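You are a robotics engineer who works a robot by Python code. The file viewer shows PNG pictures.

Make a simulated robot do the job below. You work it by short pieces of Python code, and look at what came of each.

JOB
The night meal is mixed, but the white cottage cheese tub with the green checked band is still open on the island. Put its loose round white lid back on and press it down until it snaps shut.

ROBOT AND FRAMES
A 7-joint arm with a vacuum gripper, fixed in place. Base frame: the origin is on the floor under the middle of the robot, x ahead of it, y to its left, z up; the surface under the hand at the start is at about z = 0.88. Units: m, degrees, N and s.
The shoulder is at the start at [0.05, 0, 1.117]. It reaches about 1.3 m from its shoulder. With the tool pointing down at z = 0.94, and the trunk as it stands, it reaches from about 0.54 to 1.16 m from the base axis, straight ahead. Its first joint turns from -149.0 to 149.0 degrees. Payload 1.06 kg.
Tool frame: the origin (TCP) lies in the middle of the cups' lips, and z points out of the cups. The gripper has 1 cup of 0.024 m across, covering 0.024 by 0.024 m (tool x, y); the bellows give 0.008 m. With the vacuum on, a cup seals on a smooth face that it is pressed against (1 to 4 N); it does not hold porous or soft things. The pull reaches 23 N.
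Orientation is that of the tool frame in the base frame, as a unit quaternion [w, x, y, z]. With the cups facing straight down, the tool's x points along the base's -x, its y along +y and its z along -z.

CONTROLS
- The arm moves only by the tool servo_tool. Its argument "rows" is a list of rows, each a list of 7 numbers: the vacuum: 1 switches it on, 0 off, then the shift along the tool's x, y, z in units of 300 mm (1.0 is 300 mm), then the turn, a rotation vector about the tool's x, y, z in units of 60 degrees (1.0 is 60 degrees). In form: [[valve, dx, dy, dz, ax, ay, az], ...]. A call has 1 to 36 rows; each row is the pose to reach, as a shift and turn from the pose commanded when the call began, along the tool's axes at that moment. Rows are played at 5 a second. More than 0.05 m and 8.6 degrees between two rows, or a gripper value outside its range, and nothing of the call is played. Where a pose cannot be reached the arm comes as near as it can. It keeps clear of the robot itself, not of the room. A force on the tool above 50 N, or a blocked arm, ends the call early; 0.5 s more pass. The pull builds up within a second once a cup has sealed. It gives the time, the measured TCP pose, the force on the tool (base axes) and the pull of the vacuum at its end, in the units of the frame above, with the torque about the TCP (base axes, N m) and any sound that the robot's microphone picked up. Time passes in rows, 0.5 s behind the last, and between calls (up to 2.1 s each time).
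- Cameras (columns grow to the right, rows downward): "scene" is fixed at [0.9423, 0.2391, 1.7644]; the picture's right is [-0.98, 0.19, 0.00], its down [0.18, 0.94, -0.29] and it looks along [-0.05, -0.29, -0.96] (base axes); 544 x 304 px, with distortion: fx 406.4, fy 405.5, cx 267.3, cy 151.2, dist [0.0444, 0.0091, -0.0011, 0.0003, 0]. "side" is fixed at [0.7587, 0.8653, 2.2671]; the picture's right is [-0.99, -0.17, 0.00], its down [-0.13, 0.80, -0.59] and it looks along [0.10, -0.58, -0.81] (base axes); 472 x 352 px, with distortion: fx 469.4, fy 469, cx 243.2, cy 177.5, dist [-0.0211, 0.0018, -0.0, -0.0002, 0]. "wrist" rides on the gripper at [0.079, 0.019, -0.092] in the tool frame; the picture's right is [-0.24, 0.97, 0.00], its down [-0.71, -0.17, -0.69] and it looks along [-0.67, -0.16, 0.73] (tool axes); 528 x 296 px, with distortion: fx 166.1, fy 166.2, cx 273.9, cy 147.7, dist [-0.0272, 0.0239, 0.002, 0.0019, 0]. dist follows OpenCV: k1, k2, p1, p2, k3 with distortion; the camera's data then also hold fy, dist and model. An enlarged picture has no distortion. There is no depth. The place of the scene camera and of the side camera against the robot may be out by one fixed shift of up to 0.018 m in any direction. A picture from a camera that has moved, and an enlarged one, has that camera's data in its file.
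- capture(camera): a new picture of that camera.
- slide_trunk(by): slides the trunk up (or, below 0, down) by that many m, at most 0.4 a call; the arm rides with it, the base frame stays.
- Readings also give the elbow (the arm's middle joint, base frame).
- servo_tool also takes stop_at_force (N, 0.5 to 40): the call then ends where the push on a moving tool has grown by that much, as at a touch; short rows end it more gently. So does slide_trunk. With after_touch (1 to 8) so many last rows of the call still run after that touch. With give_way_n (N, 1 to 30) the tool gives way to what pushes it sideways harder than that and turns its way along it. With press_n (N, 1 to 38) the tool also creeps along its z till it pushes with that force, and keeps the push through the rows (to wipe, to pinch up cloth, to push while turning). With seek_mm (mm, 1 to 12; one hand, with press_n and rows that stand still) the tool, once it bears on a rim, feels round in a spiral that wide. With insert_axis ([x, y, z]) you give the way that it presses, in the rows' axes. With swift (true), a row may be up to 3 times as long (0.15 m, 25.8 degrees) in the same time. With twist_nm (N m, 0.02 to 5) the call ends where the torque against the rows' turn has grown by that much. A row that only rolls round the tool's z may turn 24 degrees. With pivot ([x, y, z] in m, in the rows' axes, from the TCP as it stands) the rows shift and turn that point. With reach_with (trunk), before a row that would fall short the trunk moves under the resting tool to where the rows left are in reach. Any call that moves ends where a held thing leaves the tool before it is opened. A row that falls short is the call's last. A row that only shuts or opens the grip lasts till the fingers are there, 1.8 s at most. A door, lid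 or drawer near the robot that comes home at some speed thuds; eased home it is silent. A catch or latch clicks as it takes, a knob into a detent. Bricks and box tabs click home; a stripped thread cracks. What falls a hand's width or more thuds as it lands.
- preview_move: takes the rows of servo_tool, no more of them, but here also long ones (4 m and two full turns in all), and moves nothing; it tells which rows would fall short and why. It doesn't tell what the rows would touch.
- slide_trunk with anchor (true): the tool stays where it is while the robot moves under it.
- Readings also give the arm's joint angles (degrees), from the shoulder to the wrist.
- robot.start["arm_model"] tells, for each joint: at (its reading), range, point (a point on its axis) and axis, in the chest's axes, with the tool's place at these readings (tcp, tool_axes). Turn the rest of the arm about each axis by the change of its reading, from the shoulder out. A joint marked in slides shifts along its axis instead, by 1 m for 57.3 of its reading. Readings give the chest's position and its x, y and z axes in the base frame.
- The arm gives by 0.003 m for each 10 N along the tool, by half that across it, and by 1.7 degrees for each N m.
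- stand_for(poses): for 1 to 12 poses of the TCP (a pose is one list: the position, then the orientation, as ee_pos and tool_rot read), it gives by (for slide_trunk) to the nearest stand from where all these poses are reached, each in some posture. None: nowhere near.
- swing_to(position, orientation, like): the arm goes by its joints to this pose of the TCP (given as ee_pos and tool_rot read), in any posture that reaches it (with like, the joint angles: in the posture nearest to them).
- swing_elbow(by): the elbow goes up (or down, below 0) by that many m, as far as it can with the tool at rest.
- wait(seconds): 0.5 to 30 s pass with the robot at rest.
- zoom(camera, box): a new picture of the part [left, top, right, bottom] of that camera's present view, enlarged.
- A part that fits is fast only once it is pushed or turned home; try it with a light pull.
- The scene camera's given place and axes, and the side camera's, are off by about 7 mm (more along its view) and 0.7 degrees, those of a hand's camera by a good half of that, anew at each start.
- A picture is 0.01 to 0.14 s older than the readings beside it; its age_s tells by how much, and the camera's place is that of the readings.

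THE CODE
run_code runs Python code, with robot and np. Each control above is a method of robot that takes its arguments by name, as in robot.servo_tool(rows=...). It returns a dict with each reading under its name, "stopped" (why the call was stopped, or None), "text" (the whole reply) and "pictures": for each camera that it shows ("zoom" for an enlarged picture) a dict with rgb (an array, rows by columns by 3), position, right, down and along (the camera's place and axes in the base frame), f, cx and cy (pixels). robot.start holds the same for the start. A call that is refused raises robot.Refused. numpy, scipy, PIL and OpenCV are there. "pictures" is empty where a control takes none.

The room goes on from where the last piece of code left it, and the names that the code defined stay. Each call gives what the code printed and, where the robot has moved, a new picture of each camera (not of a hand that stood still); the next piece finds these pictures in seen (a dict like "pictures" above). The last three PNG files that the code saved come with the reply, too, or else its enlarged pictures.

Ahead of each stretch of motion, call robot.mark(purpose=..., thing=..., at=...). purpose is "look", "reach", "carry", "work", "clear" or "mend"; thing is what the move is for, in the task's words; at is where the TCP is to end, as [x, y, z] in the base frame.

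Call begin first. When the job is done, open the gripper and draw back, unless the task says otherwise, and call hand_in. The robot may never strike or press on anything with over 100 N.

Request:
begin()

```text
The code runs in /workdir/runs/start0.
t: 0.0
ee_pos: [0.9382, -0.0319, 1.1842]
tool_rot: [0.0, 0.0, 1.0, 0.0]
ft_force: [-1.3, 0.8, -0.3]
moment: [-0.03, 0.0, -0.02]
pull: 0.0
joint angles: [2.0, 106.3, 11.2, 14.4, 0.0, -106.3, -2.0]
elbow: [0.8418, -0.0286, 1.3486]
trunk travel left (down, up): [-0.612, 0.098]
chest position: [0.0004, 0.001, 1.1166]
chest axes: [[1.0, 0.0, 0.0], [0.0, 1.0, 0.0], [0.0, 0.0, 1.0]]
at 0 s; pictures: scene, wrist, side
```

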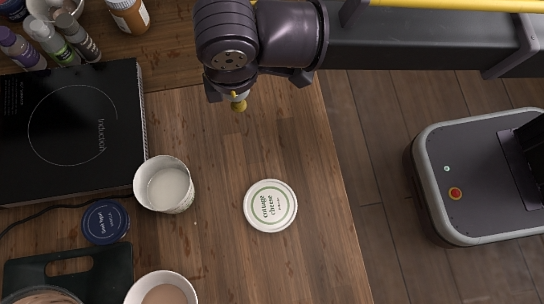

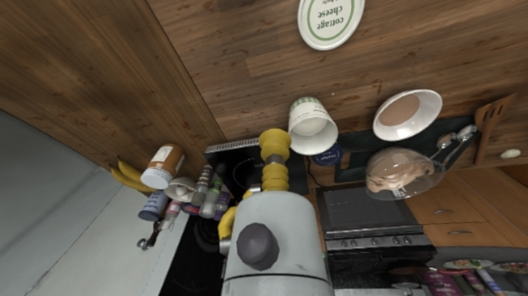

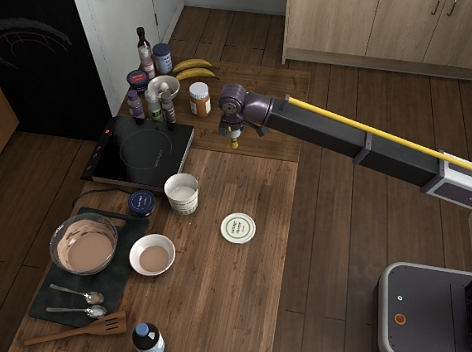

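```python
import numpy as np, cv2
from PIL import Image
print(robot.start.keys())
print(robot.start['text'])
print(robot.start['arm_model'])
for k,v in robot.start['pictures'].items():
    print(k,{a:b for a,b in v.items() if a!='rgb'})
Z={}
Z['s_tub']=robot.zoom(camera='scene',box=[120,140,210,230])['pictures']['zoom']
Z['s_lid']=robot.zoom(camera='scene',box=[226,161,316,251])['pictures']['zoom']
Z['d_tub']=robot.zoom(camera='side',box=[148,160,218,230])['pictures']['zoom']
for k,v in Z.items():
    print(k,v['rgb'].shape,{a:b for a,b in v.items() if a!='rgb'})
    Image.fromarray(v['rgb']).save(k+'.png')
```

```text
dict_keys(['stopped', 'text', 't', 'ee_pos', 'tool_rot', 'ft_force', 'moment', 'pull', 'joint angles', 'elbow', 'trunk travel left (down, up)', 'chest position', 'chest axes', 'pictures', 'arm_model'])
t: 0.0
ee_pos: [0.9382, -0.0319, 1.1842]
tool_rot: [0.0, 0.0, 1.0, 0.0]
ft_force: [-1.3, 0.8, -0.3]
moment: [-0.03, 0.0, -0.02]
pull: 0.0
joint angles: [2.0, 106.3, 11.2, 14.4, 0.0, -106.3, -2.0]
elbow: [0.8418, -0.0286, 1.3486]
trunk travel left (down, up): [-0.612, 0.098]
chest position: [0.0004, 0.001, 1.1166]
chest axes: [[1.0, 0.0, 0.0], [0.0, 1.0, 0.0], [0.0, 0.0, 1.0]]
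{'at': [2.0, 106.26, 11.17, 14.4, 0.0, -106.26, -1.99], 'range': [[-147.0, 147.0], [38.0, 138.0], [0.0, 18.0], [0.0, 18.0], [-164.0, 164.0], [-115.0, 115.0], [-172.0, 172.0]], 'point': [[0.05, 0.0, -0.1299], [0.0499, -0.0001, 0.0001], [0.5824, -0.0186, 0.1555], [0.8428, -0.0277, 0.2315], [0.8428, -0.0277, 0.2315], [0.9387, -0.0311, 0.2595], [0.9387, -0.0311, 0.1945]], 'axis': [[0.0, 0.0, -1.0], [-0.0349, -0.9994, 0.0], [0.9594, -0.0335, 0.28], [0.9594, -0.0335, 0.28], [0.9594, -0.0335, 0.28], [-0.0349, -0.9994, -0.0001], [0.0, 0.0001, -1.0]], 'slides': [False, False, True, True, False, False, False], 'tcp': [0.9387, -0.0311, 0.0665], 'tool_axes': [[-1.0, 0.0002, 0.0], [0.0002, 1.0, 0.0001], [0.0, 0.0001, -1.0]]}
scene {'position': array([0.9423, 0.2391, 1.7644]), 'right': array([-0.9824,  0.1868,  0.    ]), 'down': array([ 0.1786,  0.9394, -0.2928]), 'along': array([-0.0547, -0.2876, -0.9562]), 'f': 406.4, 'cx': 267.3, 'cy': 151.2, 'fy': 405.5, 'dist': array([ 0.0444,  0.0091, -0.0011,  0.0003,  0.    ]), 'model': 'radial', 'age_s': 0.033}
wrist {'position': array([ 0.8589, -0.011 ,  1.2745]), 'right': array([2.358e-01, 9.718e-01, 2.000e-04]), 'down': array([ 0.7079, -0.1719,  0.6851]), 'along': array([ 0.6658, -0.1614, -0.7285]), 'f': 166.1, 'cx': 273.9, 'cy': 147.7, 'fy': 166.2, 'dist': array([-0.0272,  0.0239,  0.002 ,  0.0019,  0.    ]), 'model': 'radial', 'age_s': 0.048}
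side {'position': array([0.7587, 0.8653, 2.2671]), 'right': array([-0.9862, -0.1656,  0.    ]), 'down': array([-0.1338,  0.7966, -0.5895]), 'along': array([ 0.0976, -0.5813, -0.8078]), 'f': 469.4, 'cx': 243.2, 'cy': 177.5, 'fy': 469.0, 'dist': array([-0.0211,  0.0018, -0.    , -0.0002,  0.    ]), 'model': 'radial', 'age_s': 0.044}
s_tub (307, 544, 3) {'position': array([0.9423, 0.2391, 1.7644]), 'right': array([-0.9824,  0.1868,  0.    ]), 'down': array([ 0.1786,  0.9394, -0.2928]), 'along': array([-0.0547, -0.2876, -0.9562]), 'f': 1386.3, 'cx': 619.3, 'cy': 38.1, 'age_s': 0.033}
s_lid (307, 544, 3) {'position': array([0.9423, 0.2391, 1.7644]), 'right': array([-0.9824,  0.1868,  0.    ]), 'down': array([ 0.1786,  0.9394, -0.2928]), 'along': array([-0.0547, -0.2876, -0.9562]), 'f': 1387.5, 'cx': 259.3, 'cy': -33.8, 'age_s': 0.033}
d_tub (351, 472, 3) {'position': array([0.7587, 0.8653, 2.2671]), 'right': array([-0.9862, -0.1656,  0.    ]), 'down': array([-0.1338,  0.7966, -0.5895]), 'along': array([ 0.0976, -0.5813, -0.8078]), 'f': 2348.0, 'cx': 537.3, 'cy': 87.6, 'age_s': 0.044}
at 0 s; pictures: s_tub.png, s_lid.png, d_tub.png
```

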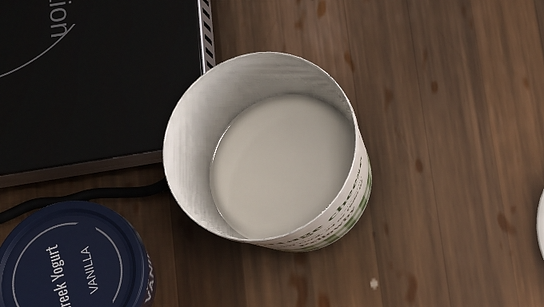

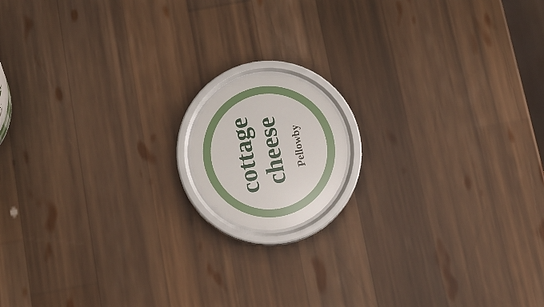

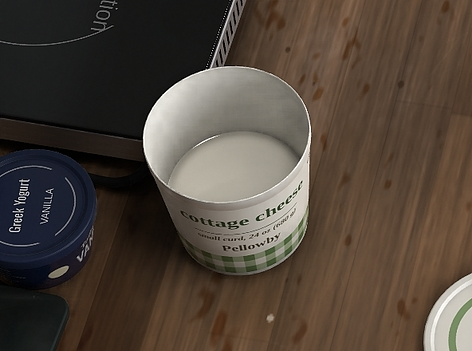

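```python
def zoom(cam,cx,cy,w):
    W,H={'scene':(544,304),'side':(472,352),'wrist':(528,296)}[cam]
    h=w*H/W
    return robot.zoom(camera=cam,box=[cx-w/2,cy-h/2,cx+w/2,cy+h/2])['pictures']['zoom']
def save(p,n,s=2):
    im=Image.fromarray(p['rgb'] if isinstance(p,dict) else p)
    im=im.resize((im.width*s,im.height*s),Image.BICUBIC); im.save(n+'.png')
Z['s_cup']=zoom('scene',238,100,91)
Z['d_cup']=zoom('side',234,136,79)
Z['d_lid']=zoom('side',238,228,79)
for k in ['s_cup','d_cup','d_lid']:
    v=Z[k];print(k,v['rgb'].shape,v['f'],v['cx'],v['cy']); save(v,k)
```

```text
s_cup (307, 544, 3) 2433.3 447.0 460.1
d_cup (351, 472, 3) 2787.3 290.4 422.2
d_lid (351, 472, 3) 2787.3 266.8 -125.0
at 0 s; pictures: s_cup.png, d_cup.png, d_lid.png
```

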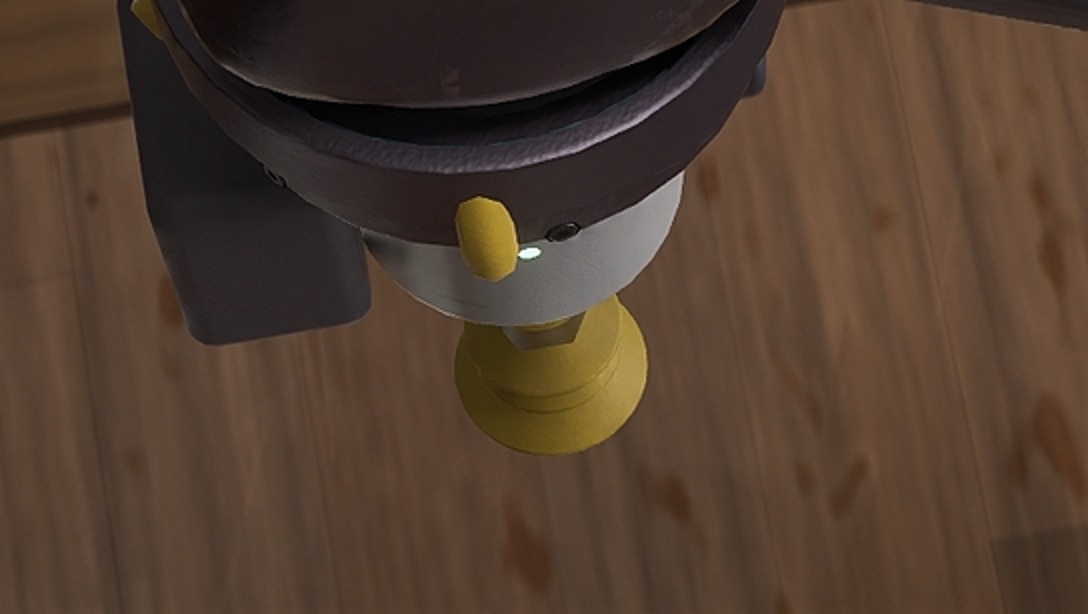

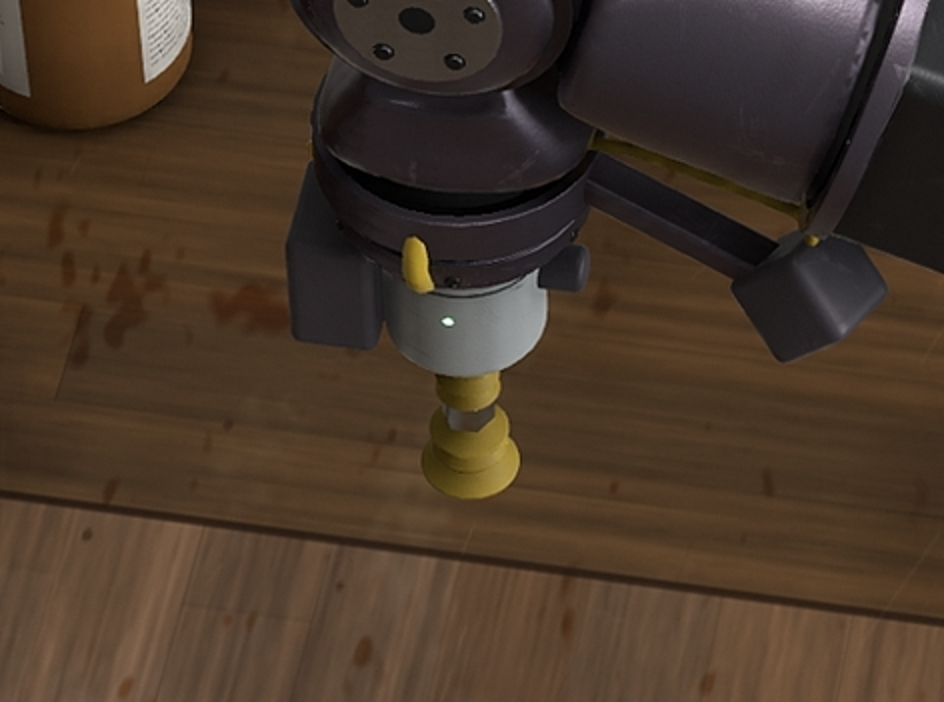

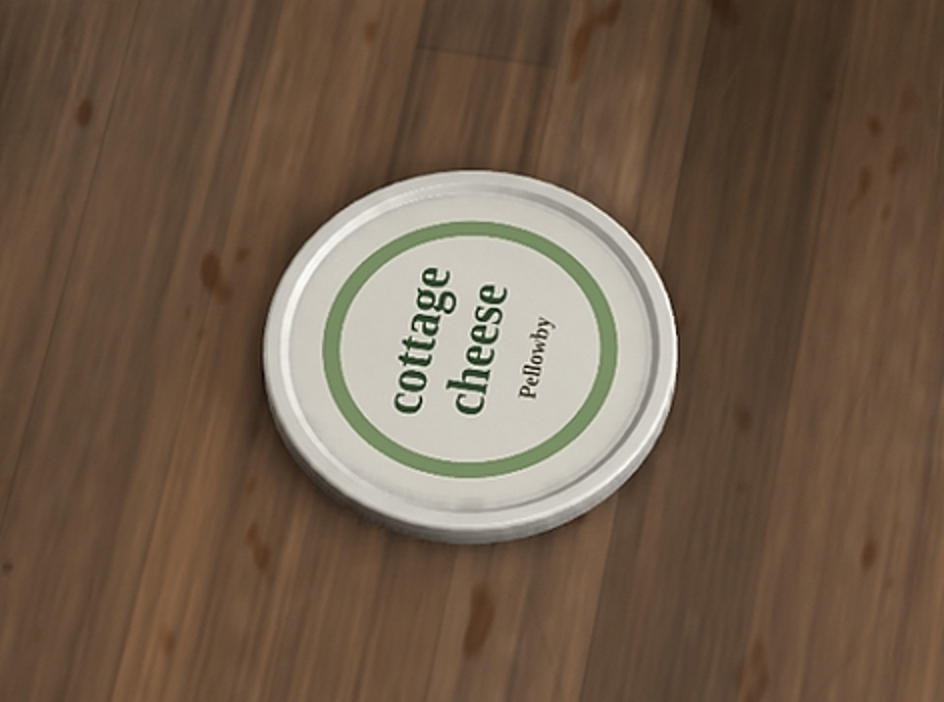

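```python
Z['w_tub']=zoom('wrist',300,130,140)
Z['w_lid']=zoom('wrist',330,37,130)
Z['s_tub']=zoom('scene',164,184,120)
Z['s_lid']=zoom('scene',270,205,110)
Z['d_tub']=zoom('side',182,194,79)
for k in ['w_tub','w_lid','d_tub']:
    v=Z[k];print(k,v['rgb'].shape,{a:b for a,b in v.items() if a!='rgb'}); save(v,k)
```

```text
w_tub (296, 528, 3) {'position': array([ 0.8589, -0.011 ,  1.2745]), 'right': array([2.358e-01, 9.718e-01, 2.000e-04]), 'down': array([ 0.7079, -0.1719,  0.6851]), 'along': array([ 0.6658, -0.1614, -0.7285]), 'f': 622.7, 'cx': 165.9, 'cy': 215.3, 'age_s': 0.048}
w_lid (296, 528, 3) {'position': array([ 0.8589, -0.011 ,  1.2745]), 'right': array([2.358e-01, 9.718e-01, 2.000e-04]), 'down': array([ 0.7079, -0.1719,  0.6851]), 'along': array([ 0.6658, -0.1614, -0.7285]), 'f': 665.5, 'cx': 38.9, 'cy': 595.9, 'age_s': 0.048}
d_tub (351, 472, 3) {'position': array([0.7587, 0.8653, 2.2671]), 'right': array([-0.9862, -0.1656,  0.    ]), 'down': array([-0.1338,  0.7966, -0.5895]), 'along': array([ 0.0976, -0.5813, -0.8078]), 'f': 2783.4, 'cx': 599.0, 'cy': 77.2, 'age_s': 0.044}
at 0 s; pictures: w_tub.png, w_lid.png, d_tub.png
```

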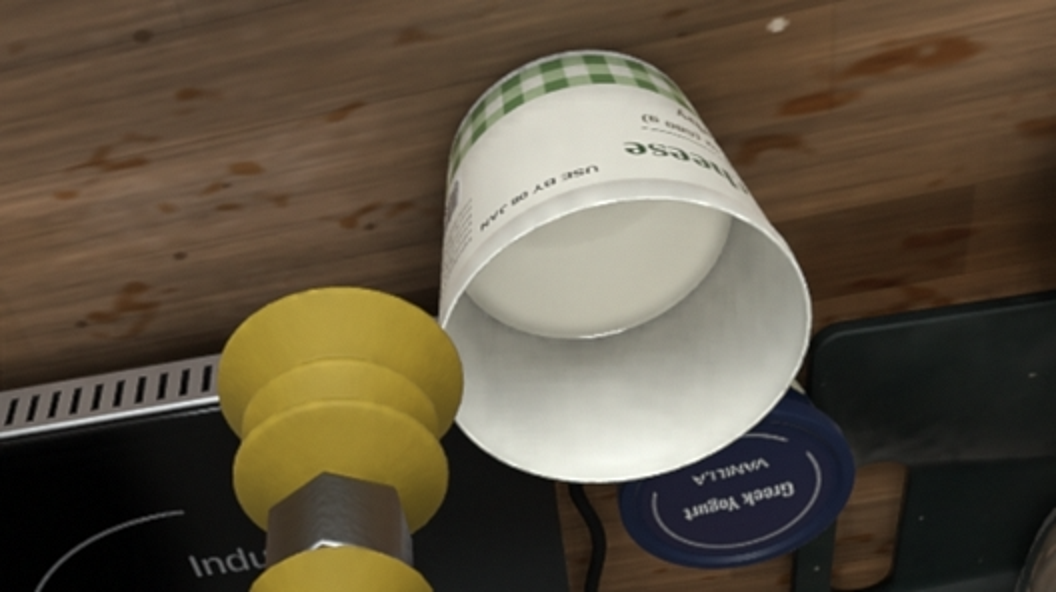

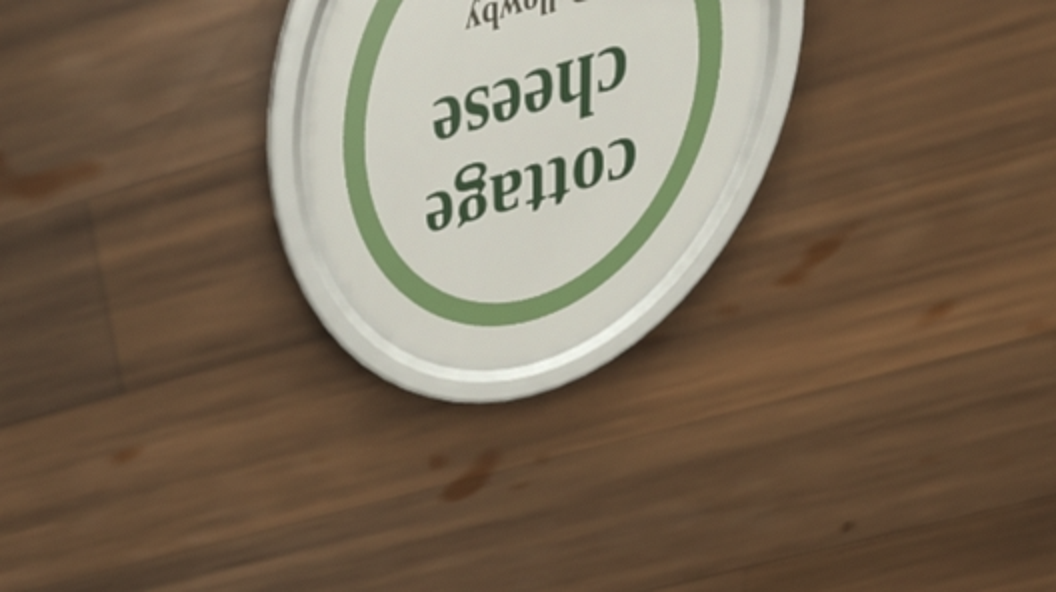

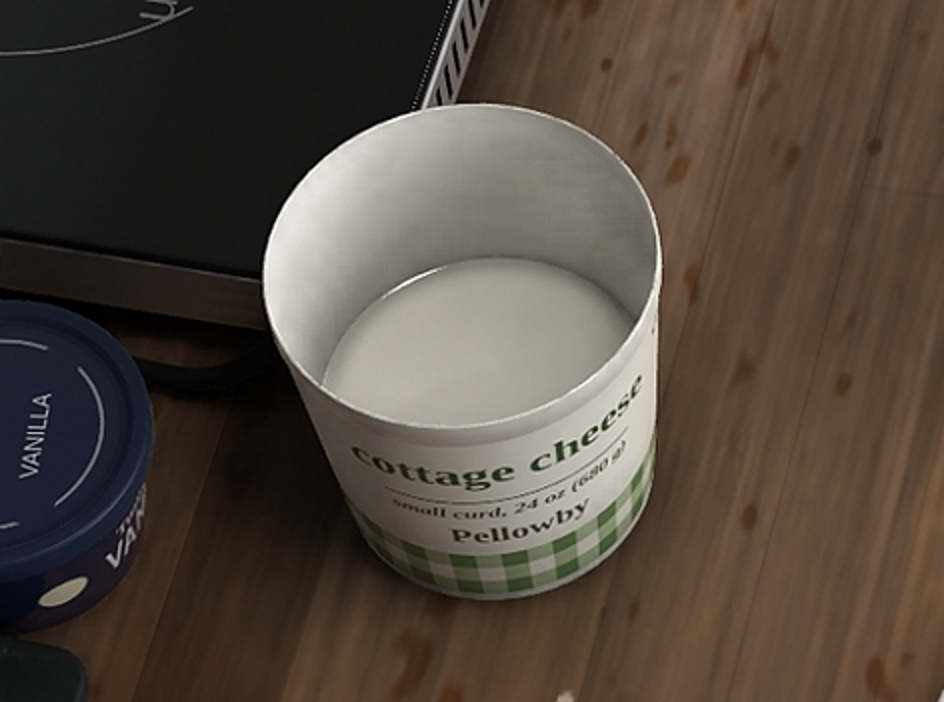

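```python
from scipy.optimize import least_squares
from scipy.spatial.transform import Rotation as Rot
from scipy.ndimage import map_coordinates, gaussian_filter
def camR(p):
    M=np.array([p['right'],p['down'],p['along']]).T
    u,s,vt=np.linalg.svd(M); return u@vt
def ray(p,uv):
    uv=np.atleast_2d(uv).astype(float)
    d=np.c_[(uv[:,0]-p['cx'])/p['f'],(uv[:,1]-p['cy'])/p['f'],np.ones(len(uv))]@camR(p).T
    return d/np.linalg.norm(d,axis=1)[:,None]
def proj(p,X):
    q=(np.atleast_2d(X)-p['position'])@camR(p)
    return np.c_[q[:,0]/q[:,2]*p['f']+p['cx'],q[:,1]/q[:,2]*p['f']+p['cy']]
def onz(p,uv,z):
    d=ray(p,uv); t=(z-p['position'][2])/d[:,2]
    return p['position']+d*t[:,None]
def fitc(P):
    A=np.c_[2*P[:,0],2*P[:,1],np.ones(len(P))]; s=np.linalg.lstsq(A,(P[:,:2]**2).sum(1),rcond=None)[0]
    r=np.sqrt(s[2]+s[0]**2+s[1]**2); return s[0],s[1],r,np.std(np.hypot(P[:,0]-s[0],P[:,1]-s[1]))
for k in ['s_tub','s_lid']:
    v=Z[k];print(k,v['rgb'].shape,v['f'],v['cx'],v['cy']); save(v,k)
tcp0=np.array(robot.start['ee_pos'])
for k in ['s_cup','d_cup','w_tub']: print(k,proj(Z[k],tcp0)*2)
man={'d_tub':[(263,275),(470,103),(661,250),(450,428),(330,155),(600,376)],'w_tub':[(811,315),(610,482),(650,197),(465,290),(500,460),(780,240)]}
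for z in [0.97,0.98,0.99,1.0,1.01]:
    print(z,[np.round(fitc(onz(Z[k],np.array(man[k])/2,z)),4) for k in man])
```

```text
s_tub (307, 544, 3) 1859.4 741.8 3.4
s_lid (307, 544, 3) 2012.6 258.6 -113.4
s_cup [[535.71514363 263.32042692]]
d_cup [[468.61898476 448.4948075 ]]
w_tub [[315.15585575 408.81292298]]
0.97 [array([1.1153e+00, 4.0000e-03, 5.6400e-02, 3.0000e-04]), array([1.1267e+00, 1.9100e-02, 5.8200e-02, 3.0000e-04])]
0.98 [array([1.1125e+00, 1.0700e-02, 5.6000e-02, 3.0000e-04]), array([1.1179e+00, 1.8100e-02, 5.6200e-02, 3.0000e-04])]
0.99 [array([1.1098e+00, 1.7300e-02, 5.5500e-02, 3.0000e-04]), array([1.1091e+00, 1.7200e-02, 5.4300e-02, 3.0000e-04])]
1.0 [array([1.107e+00, 2.400e-02, 5.510e-02, 3.000e-04]), array([1.1003e+00, 1.6200e-02, 5.2400e-02, 3.0000e-04])]
1.01 [array([1.1043e+00, 3.0600e-02, 5.4700e-02, 2.0000e-04]), array([1.0915e+00, 1.5200e-02, 5.0500e-02, 3.0000e-04])]
at 0 s; pictures: s_tub.png, s_lid.png
```

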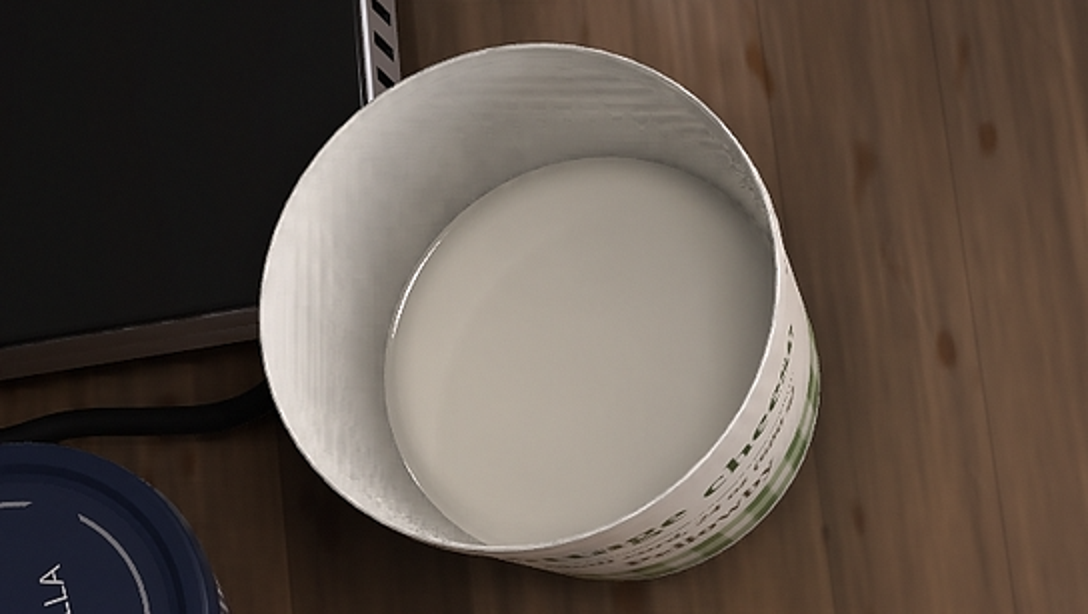

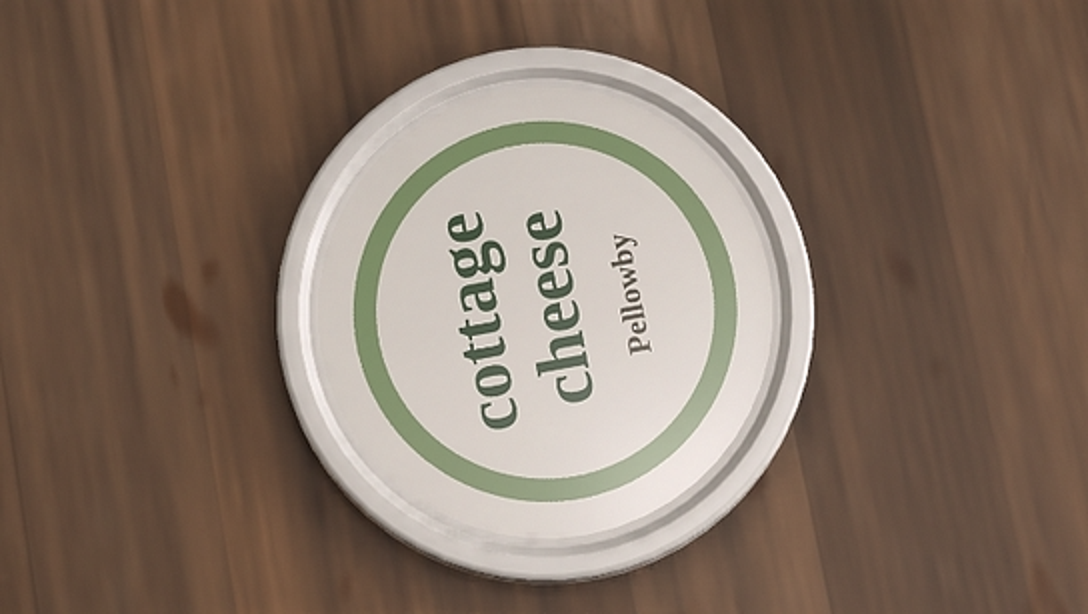

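```python
np.set_printoptions(suppress=True,precision=4,linewidth=150)
def chan(p,mode):
    a=p['rgb'].astype(float)
    if mode=='g': return a.mean(2)
    if mode=='y': return a[...,1]-a[...,2]
def edges(p,pts2,z,sign,mode='g',win=3,it=3,thr=6,angs=None,n=120,tol=0.6):
    # sign: +1 gets brighter outward, -1 darker outward
    c=fitc(onz(p,np.array(pts2)/2-0.25,z))[:3]
    I=gaussian_filter(chan(p,mode),0.7); H,W=I.shape
    for _ in range(it):
        th=np.linspace(0,2*np.pi,n,endpoint=False)
        u=np.c_[np.cos(th),np.sin(th),0*th]; C=np.array([c[0],c[1],z])
        a=proj(p,C+u*c[2]); t=proj(p,C+np.c_[np.cos(th+.001),np.sin(th+.001),0*th]*c[2])-a
        nn=np.c_[t[:,1],-t[:,0]]; nn/=np.linalg.norm(nn,axis=1)[:,None]
        o=proj(p,C+u*c[2]*1.01)-a; nn*=np.sign((nn*o).sum(1))[:,None]
        s=np.arange(-win,win+.01,0.1); out=[]
        for q,m in zip(a,nn):
            if not(4<q[0]<W-5 and 4<q[1]<H-5): continue
            if angs is not None and not angs(q*2): continue
            v=map_coordinates(I,[q[1]+s*m[1],q[0]+s*m[0]],order=3,mode='nearest')
            g=np.gradient(v,0.1)*sign; j=g.argmax()
            if g[j]>thr and 1<j<len(s)-2: out.append(q+s[j]*m)
        out=np.array(out); P=onz(p,out,z)
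        sc=np.linalg.norm(C-p['position'])/p['f']
        r=least_squares(lambda x:(np.hypot(P[:,0]-x[0],P[:,1]-x[1])-x[2])/sc,c,loss='cauchy',f_scale=0.4,x_scale=0.001)
        c=r.x; keep=abs(r.fun)<tol; win=2
    return out[keep],c,np.std(r.fun[keep])
def show(p,ptsl,n,s=2):
    im=cv2.resize(p['rgb'],None,fx=s,fy=s,interpolation=cv2.INTER_CUBIC)
    for pts,col in zip(ptsl,[(255,0,0),(0,0,255),(0,255,255),(255,0,255)]):
        for q in pts: cv2.circle(im,(int(round((q[0]+.5)*s-.5)),int(round((q[1]+.5)*s-.5))),1,col,-1)
    if n: Image.fromarray(im).save(n+'.png')
    return im
OBS=[] # (cam, pic, name, pts)
def add(cam,k,name,*a,**kw):
    e,c,sd=edges(Z[k],*a,**kw); print(k,name,len(e),c,round(sd,2)); OBS.append((cam,k,name,e)); return e
add('scene','s_tub','rim',[(259,320),(540,42),(350,122),(730,130),(330,494),(430,546)],0.99,-1,angs=lambda q:(q[1]<180) or (q[0]<440))
add('side','d_tub','rim',[(263,275),(470,103),(661,250),(450,428),(330,155),(600,376)],0.99,-1,angs=lambda q:q[1]<245 or (q[0]<300 and q[1]<310))
add('wrist','w_tub','rim',man['w_tub'],0.99,-1,angs=lambda q:(q[1]>430) or (q[0]>700 and q[1]>260))
add('scene','s_lid','go',[(353,311),(545,120),(737,311),(545,502)],0.888,1)
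add('scene','s_lid','gi',[(376,311),(545,143),(714,311),(545,479)],0.888,-1)
add('side','d_lid','go',[(322,349),(470,221),(618,349),(470,478)],0.888,1)
add('side','d_lid','gi',[(340,349),(470,236),(600,349),(470,462)],0.888,-1)
add('wrist','w_lid','go',[(343,155),(490,326),(722,35),(640,245),(380,5)],0.888,1)
add('wrist','w_lid','gi',[(364,145),(495,302),(699,35),(402,5)],0.888,-1)
add('scene','s_cup','cup0',[(455,370),(550,455),(648,365),(625,310)],tcp0[2],-1,mode='y',thr=3,angs=lambda q:q[1]>335)
add('side','d_cup','cup0',[(421,460),(470,499),(520,460),(430,484)],tcp0[2],-1,mode='y',thr=3,angs=lambda q:q[1]>445)
add('wrist','w_tub','cup0',[(218,380),(340,287),(463,380),(260,312),(430,315)],tcp0[2],-1,mode='y',thr=3,angs=lambda q:q[1]<415)
def mosaic(keys,n):
    ims=[]
    for k in keys:
        im=show(Z[k],[o[3] for o in OBS if o[1]==k],None); c=np.zeros((702,1088,3),np.uint8); c[:im.shape[0],:im.shape[1]]=im; ims.append(c[:im.shape[0]])
    Image.fromarray(np.vstack(ims)).save(n+'.png')
mosaic(['s_tub','w_tub'],'m1');mosaic(['s_cup','d_cup'],'m2');mosaic(['w_lid','d_tub'],'m3')
```

```text
s_tub rim 77 [1.1112 0.0302 0.0554] 0.15
d_tub rim 63 [1.1104 0.0169 0.0554] 0.12
w_tub rim 61 [1.1083 0.0165 0.0545] 0.11
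s_lid go 120 [0.9092 0.0968 0.0419] 0.12
s_lid gi 120 [0.9092 0.0968 0.0369] 0.11
d_lid go 120 [0.9087 0.0827 0.0419] 0.1
d_lid gi 120 [0.9087 0.0827 0.037 ] 0.1
w_lid go 76 [0.91   0.0813 0.0415] 0.05
w_lid gi 78 [0.91   0.0813 0.0366] 0.05
s_cup cup0 73 [ 0.9387 -0.0174  0.0125] 0.15
d_cup cup0 75 [ 0.9373 -0.0281  0.0124] 0.12
w_tub cup0 69 [ 0.9357 -0.0289  0.0118] 0.24
at 0 s; pictures: m1.png, m2.png, m3.png
```

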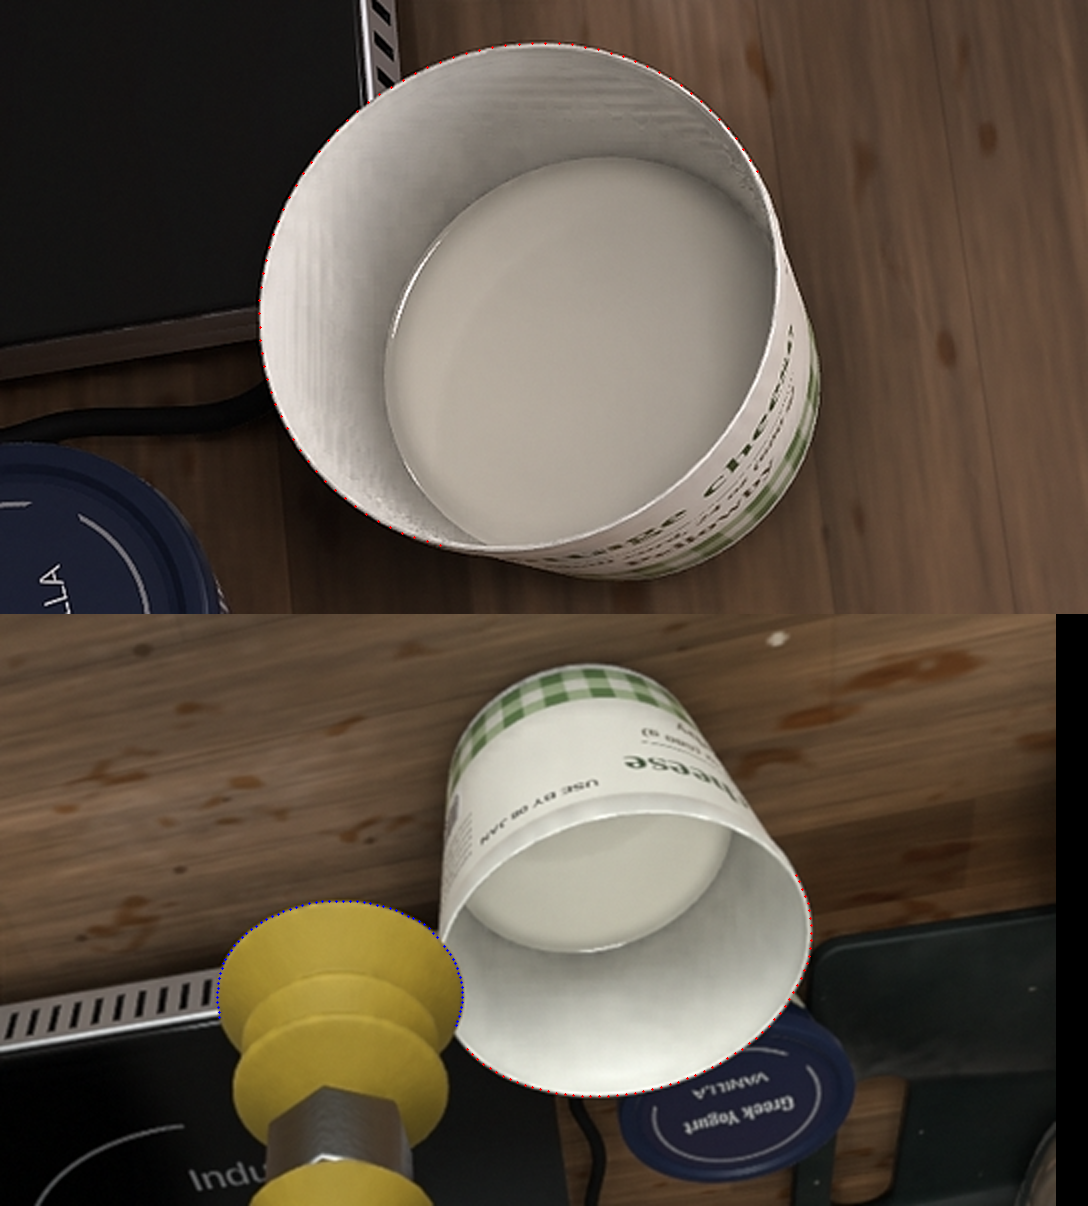

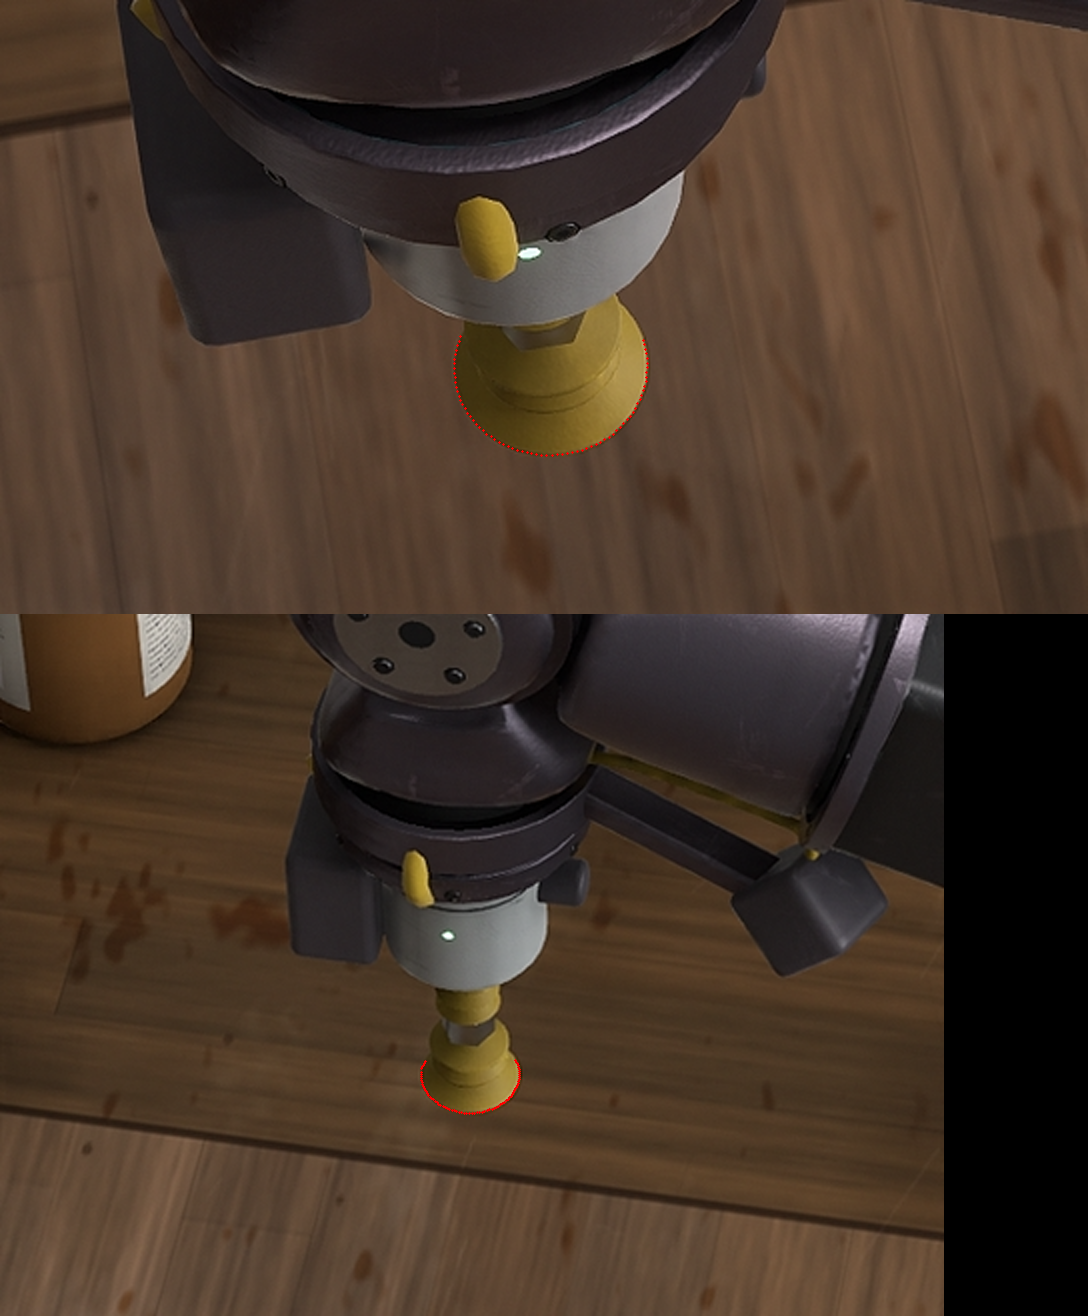

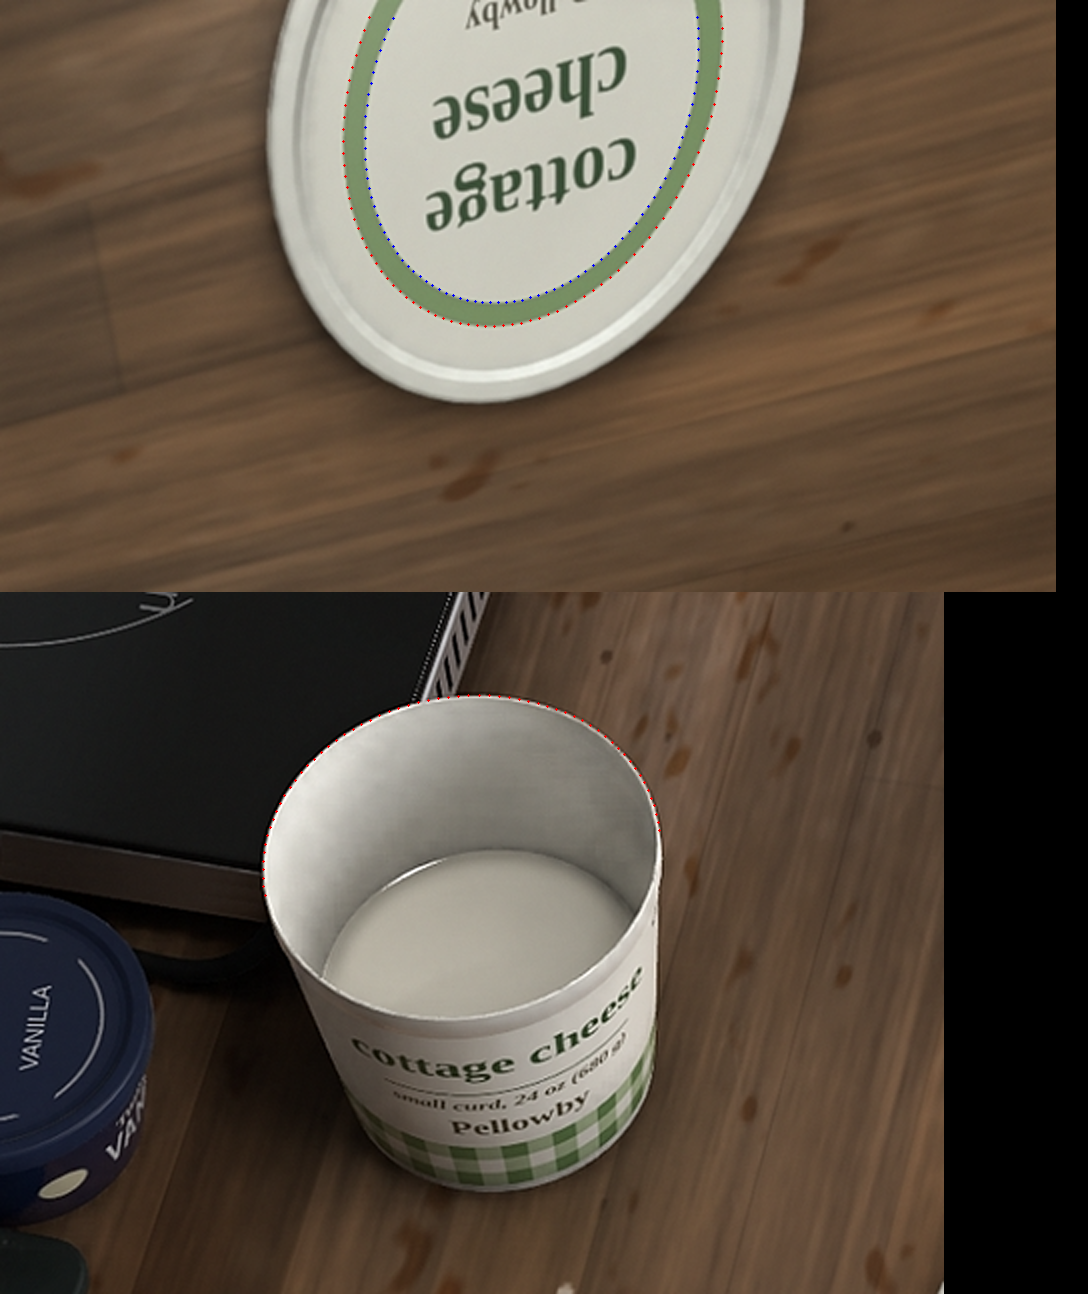

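```python
def corr(p,e):
    R=camR(p); q=dict(p); q['position']=p['position']+R@e[:3]
    R2=R@Rot.from_rotvec(e[3:]).as_matrix(); q['right'],q['down'],q['along']=R2.T; return q
CUP={'cup0':tcp0}
def circ_res(p,pts,C,r):
    P=onz(p,pts,C[2]); d=P[:,:2]-C[:2]; L=np.linalg.norm(d,axis=1)
    sc=np.linalg.norm(P-p['position'],axis=1)/p['f']
    return (L-r)/sc
def unpack(x):
    return dict(scene=x[0:6],side=x[6:12],wrist=x[12:18],rim=x[18:22],lid=x[22:27],cup=x[27:29],dc=x[29:].reshape(-1,3))
def resid(x,verbose=False):
    u=unpack(x); R=[]
    for cam,k,name,pts in OBS:
        p=corr(Z[k],u[cam])
        if cam=='wrist':
            p['position']=p['position']+u['dc'][Z[k].get('idx',0)]
        w=1
        if name=='rim': C,r=u['rim'][:3],u['rim'][3]
        elif name=='go': C,r=u['lid'][:3],u['lid'][3]
        elif name=='gi': C,r=u['lid'][:3],u['lid'][4]
        elif name.startswith('cup'): C,r=CUP[name]+u['dc'][int(name[3:])]+[0,0,u['cup'][0]],u['cup'][1]; w=0.5
        e=circ_res(p,pts,np.array(C),r)
        if verbose: print(k,name,round(e.mean(),2),round(e.std(),2))
        R.append(w*e/0.3*np.sqrt(12/len(e)))
    for c,sp,sa in [('scene',.012,.7),('side',.012,.7),('wrist',.004,.4)]:
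        R.append(u[c][:3]/sp); R.append(u[c][3:]/np.radians(sa))
    R.append([u['cup'][0]/0.001]); R.append(u['dc'].ravel()/0.0004)
    return np.concatenate(R)
x0=np.r_[np.zeros(18),1.11,.017,.99,.055,.91,.082,.888,.042,.037,0,.0122,np.zeros(3)]
def solve(x0):
    s=least_squares(resid,x0,x_scale=0.001); cov=np.linalg.inv(s.jac.T@s.jac); u=unpack(s.x); sd=unpack(np.sqrt(np.diag(cov)))
    resid(s.x,True)
    for k in u: print(k,u[k],'+-',sd[k])
    return s.x
X=solve(x0)
```

```text
s_tub rim -0.0 0.14
d_tub rim -0.01 0.12
w_tub rim 0.01 0.11
s_lid go 0.01 0.09
s_lid gi -0.04 0.08
d_lid go 0.02 0.09
d_lid gi 0.0 0.09
w_lid go -0.03 0.05
w_lid gi 0.05 0.05
s_cup cup0 0.04 0.17
d_cup cup0 -0.04 0.14
w_tub cup0 -0.02 0.24
scene [ 0.001  -0.0077  0.0036  0.0092 -0.0048 -0.0004] +- [0.002  0.0015 0.0048 0.002  0.0028 0.0049]
side [ 0.006  -0.0037  0.0018 -0.0005 -0.0043 -0.0029] +- [0.0055 0.0032 0.0106 0.0021 0.0037 0.0046]
wrist [-0.0019  0.0022 -0.0047 -0.0011 -0.0034  0.0034] +- [0.0005 0.0007 0.0013 0.0026 0.004  0.0045]
rim [1.1116 0.0142 0.9898 0.0555] +- [0.0015 0.0012 0.0023 0.0004]
lid [0.9093 0.0802 0.8894 0.0419 0.0369] +- [0.0011 0.0012 0.003  0.0003 0.0003]
cup [-0.0003  0.0125] +- [0.001  0.0001]
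dc [[0. 0. 0.]] +- [[0.0004 0.0004 0.0004]]
at 0 s; pictures: none, as the robot has not moved
```

```python
cmd=tcp0.copy()
def rows_for(pts,valve):
    return [[valve,-(p[0]-cmd[0])/.3,(p[1]-cmd[1])/.3,-(p[2]-cmd[2])/.3,0,0,0] for p in pts]
def bez(ctrl,n):
    from math import comb
    ctrl=np.array(ctrl,float); m=len(ctrl)-1
    t=np.linspace(0,1,400); B=sum(comb(m,i)*((1-t)**(m-i)*t**i)[:,None]*ctrl[i] for i in range(m+1))
    L=np.r_[0,np.cumsum(np.linalg.norm(np.diff(B,axis=0),axis=1))]
    s=np.linspace(0,1,n+1)[1:]; s=(3*s**2-2*s**3)*L[-1]
    return np.array([np.interp(s,L,B[:,i]) for i in range(3)]).T
print(robot.stand_for(poses=[[0.9093,0.0802,0.885,0,0,1,0],[1.1116,0.0142,0.98,0,0,1,0],[1.1116,0.0142,1.05,0,0,1,0]])['text'])
goal=np.array([0.9093,0.0802,0.915])
pts=bez([cmd,[goal[0],goal[1],1.03],goal],12)
rows=rows_for(pts,0)
pv=robot.preview_move(rows=rows); print(pv['text'])
print(np.linalg.norm(np.diff(pts,axis=0),axis=1).max())
```

```text
by: None
every row is in reach
0.03688343988780983
at 0 s; pictures: scene, wrist, side
```

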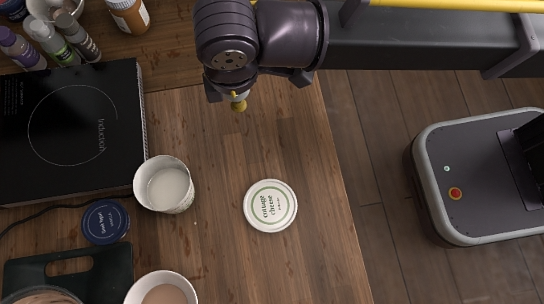

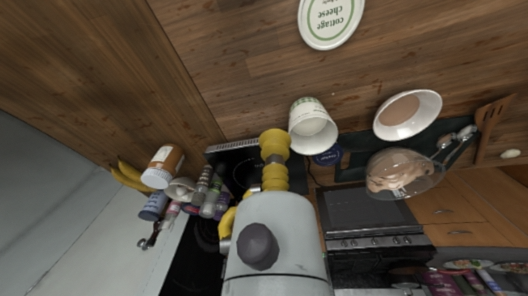

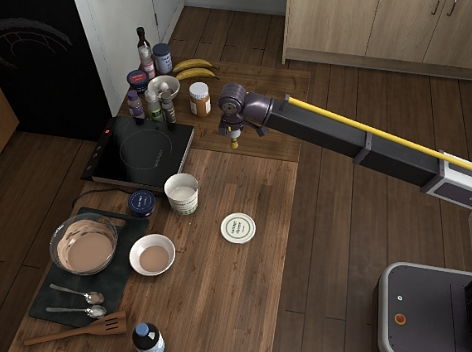

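```python
for P in [[0.9093,0.0802,0.885],[1.1116,0.0142,0.98],[1.1116,0.0142,1.05],list(tcp0)]:
    r=robot.stand_for(poses=[P+[0,0,1,0]]); print(P,{k:v for k,v in r.items() if k!='pictures'})
pv=robot.preview_move(rows=rows_for([[0.9093,0.0802,0.915],[0.9093,0.0802,0.88],[0.93,0.07,1.03],[1.1116,0.0142,1.03],[1.1116,0.0142,0.96],[1.1116,0.0142,1.1]],0)); print(pv['text'])
```

```text
[0.9093, 0.0802, 0.885] {'stopped': None, 'text': 'by: 0.0', 'by': 0.0}
[1.1116, 0.0142, 0.98] {'stopped': None, 'text': 'by: None', 'by': None}
[1.1116, 0.0142, 1.05] {'stopped': None, 'text': 'by: None', 'by': None}
[np.float64(0.9382), np.float64(-0.0319), np.float64(1.1842)] {'stopped': None, 'text': 'by: 0.0', 'by': 0.0}
every row is in reach
at 0 s; pictures: scene, wrist, side
```

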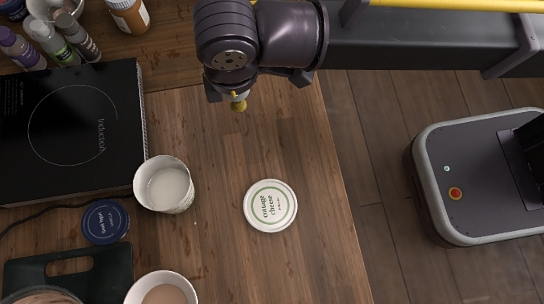

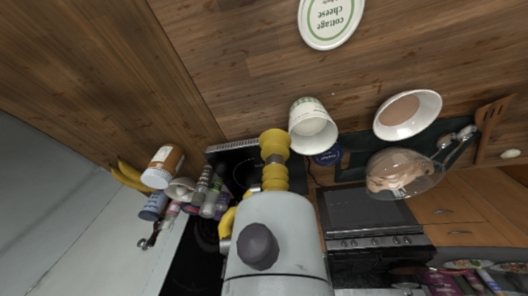

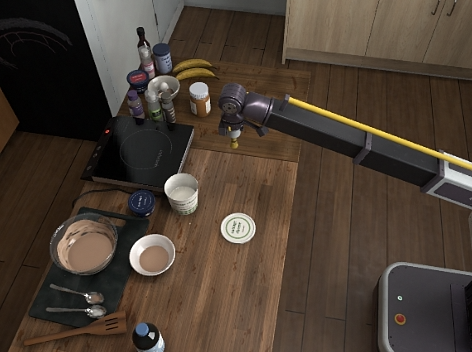

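```python
robot.mark(purpose='reach',thing='round white lid',at=[0.9093,0.0802,0.889])
r=robot.servo_tool(rows=rows); cmd=goal.copy(); print(r['text'])
R1=r
```

```text
t: 2.9
ee_pos: [0.9072, 0.0818, 0.9129]
tool_rot: [0.0, 0.0, 1.0, 0.0]
ft_force: [-0.3, -0.9, 0.3]
moment: [-0.03, 0.03, 0.01]
pull: 0.0
joint angles: [-5.4, 89.4, 9.4, 12.4, 0.0, -89.4, 5.5]
elbow: [0.8056, 0.0739, 1.1071]
joints allow a turn about the tool's z of: [160.0, -170.0]
trunk travel left (down, up): [-0.612, 0.098]
chest position: [0.0003, 0.0009, 1.1166]
chest axes: [[1.0, 0.0, 0.0], [0.0, 1.0, 0.0], [0.0, 0.0, 1.0]]
at 3 s; pictures: scene, wrist, side
```

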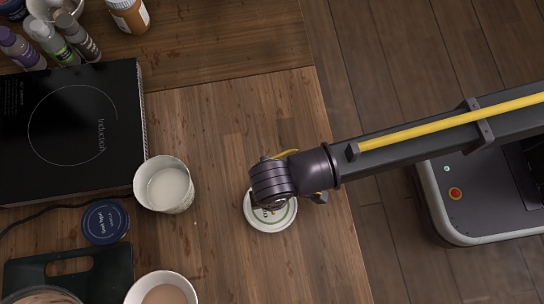

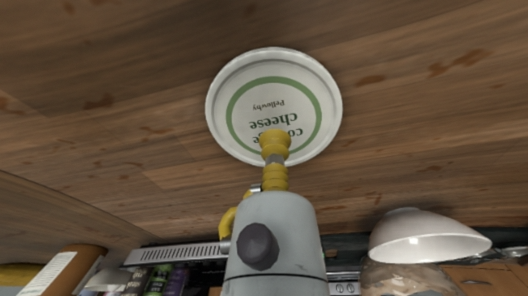

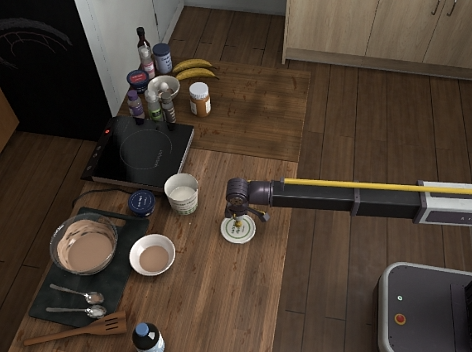

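```python
print(robot.start['pictures']['wrist']['position'], seen['wrist']['position'], seen['wrist']['position']-robot.start['pictures']['wrist']['position'], goal-tcp0)
print(seen['wrist']['position']-np.array(R1['ee_pos']), robot.start['pictures']['wrist']['position']-tcp0)
Z['w1']=zoom('wrist',274,108,220); Z['w1']['idx']=1
Z['d1']=zoom('side',238,224,79)
print({a:b for a,b in Z['w1'].items() if a!='rgb'})
save(Z['w1'],'w1');save(Z['d1'],'d1')
```

```text
[ 0.8589 -0.011   1.2745] [0.8298 0.1016 1.0059] [-0.0291  0.1126 -0.2686] [-0.0289  0.1121 -0.2692]
[-0.0774  0.0198  0.093 ] [-0.0793  0.0209  0.0903]
{'position': array([0.8298, 0.1016, 1.0059]), 'right': array([ 0.2342,  0.9722, -0.0002]), 'down': array([ 0.7083, -0.1706,  0.6849]), 'along': array([ 0.6659, -0.1606, -0.7286]), 'f': 394.1, 'cx': 264.8, 'cy': 243.7, 'age_s': 0.02, 'idx': 1}
at 3 s; pictures: w1.png, d1.png
```

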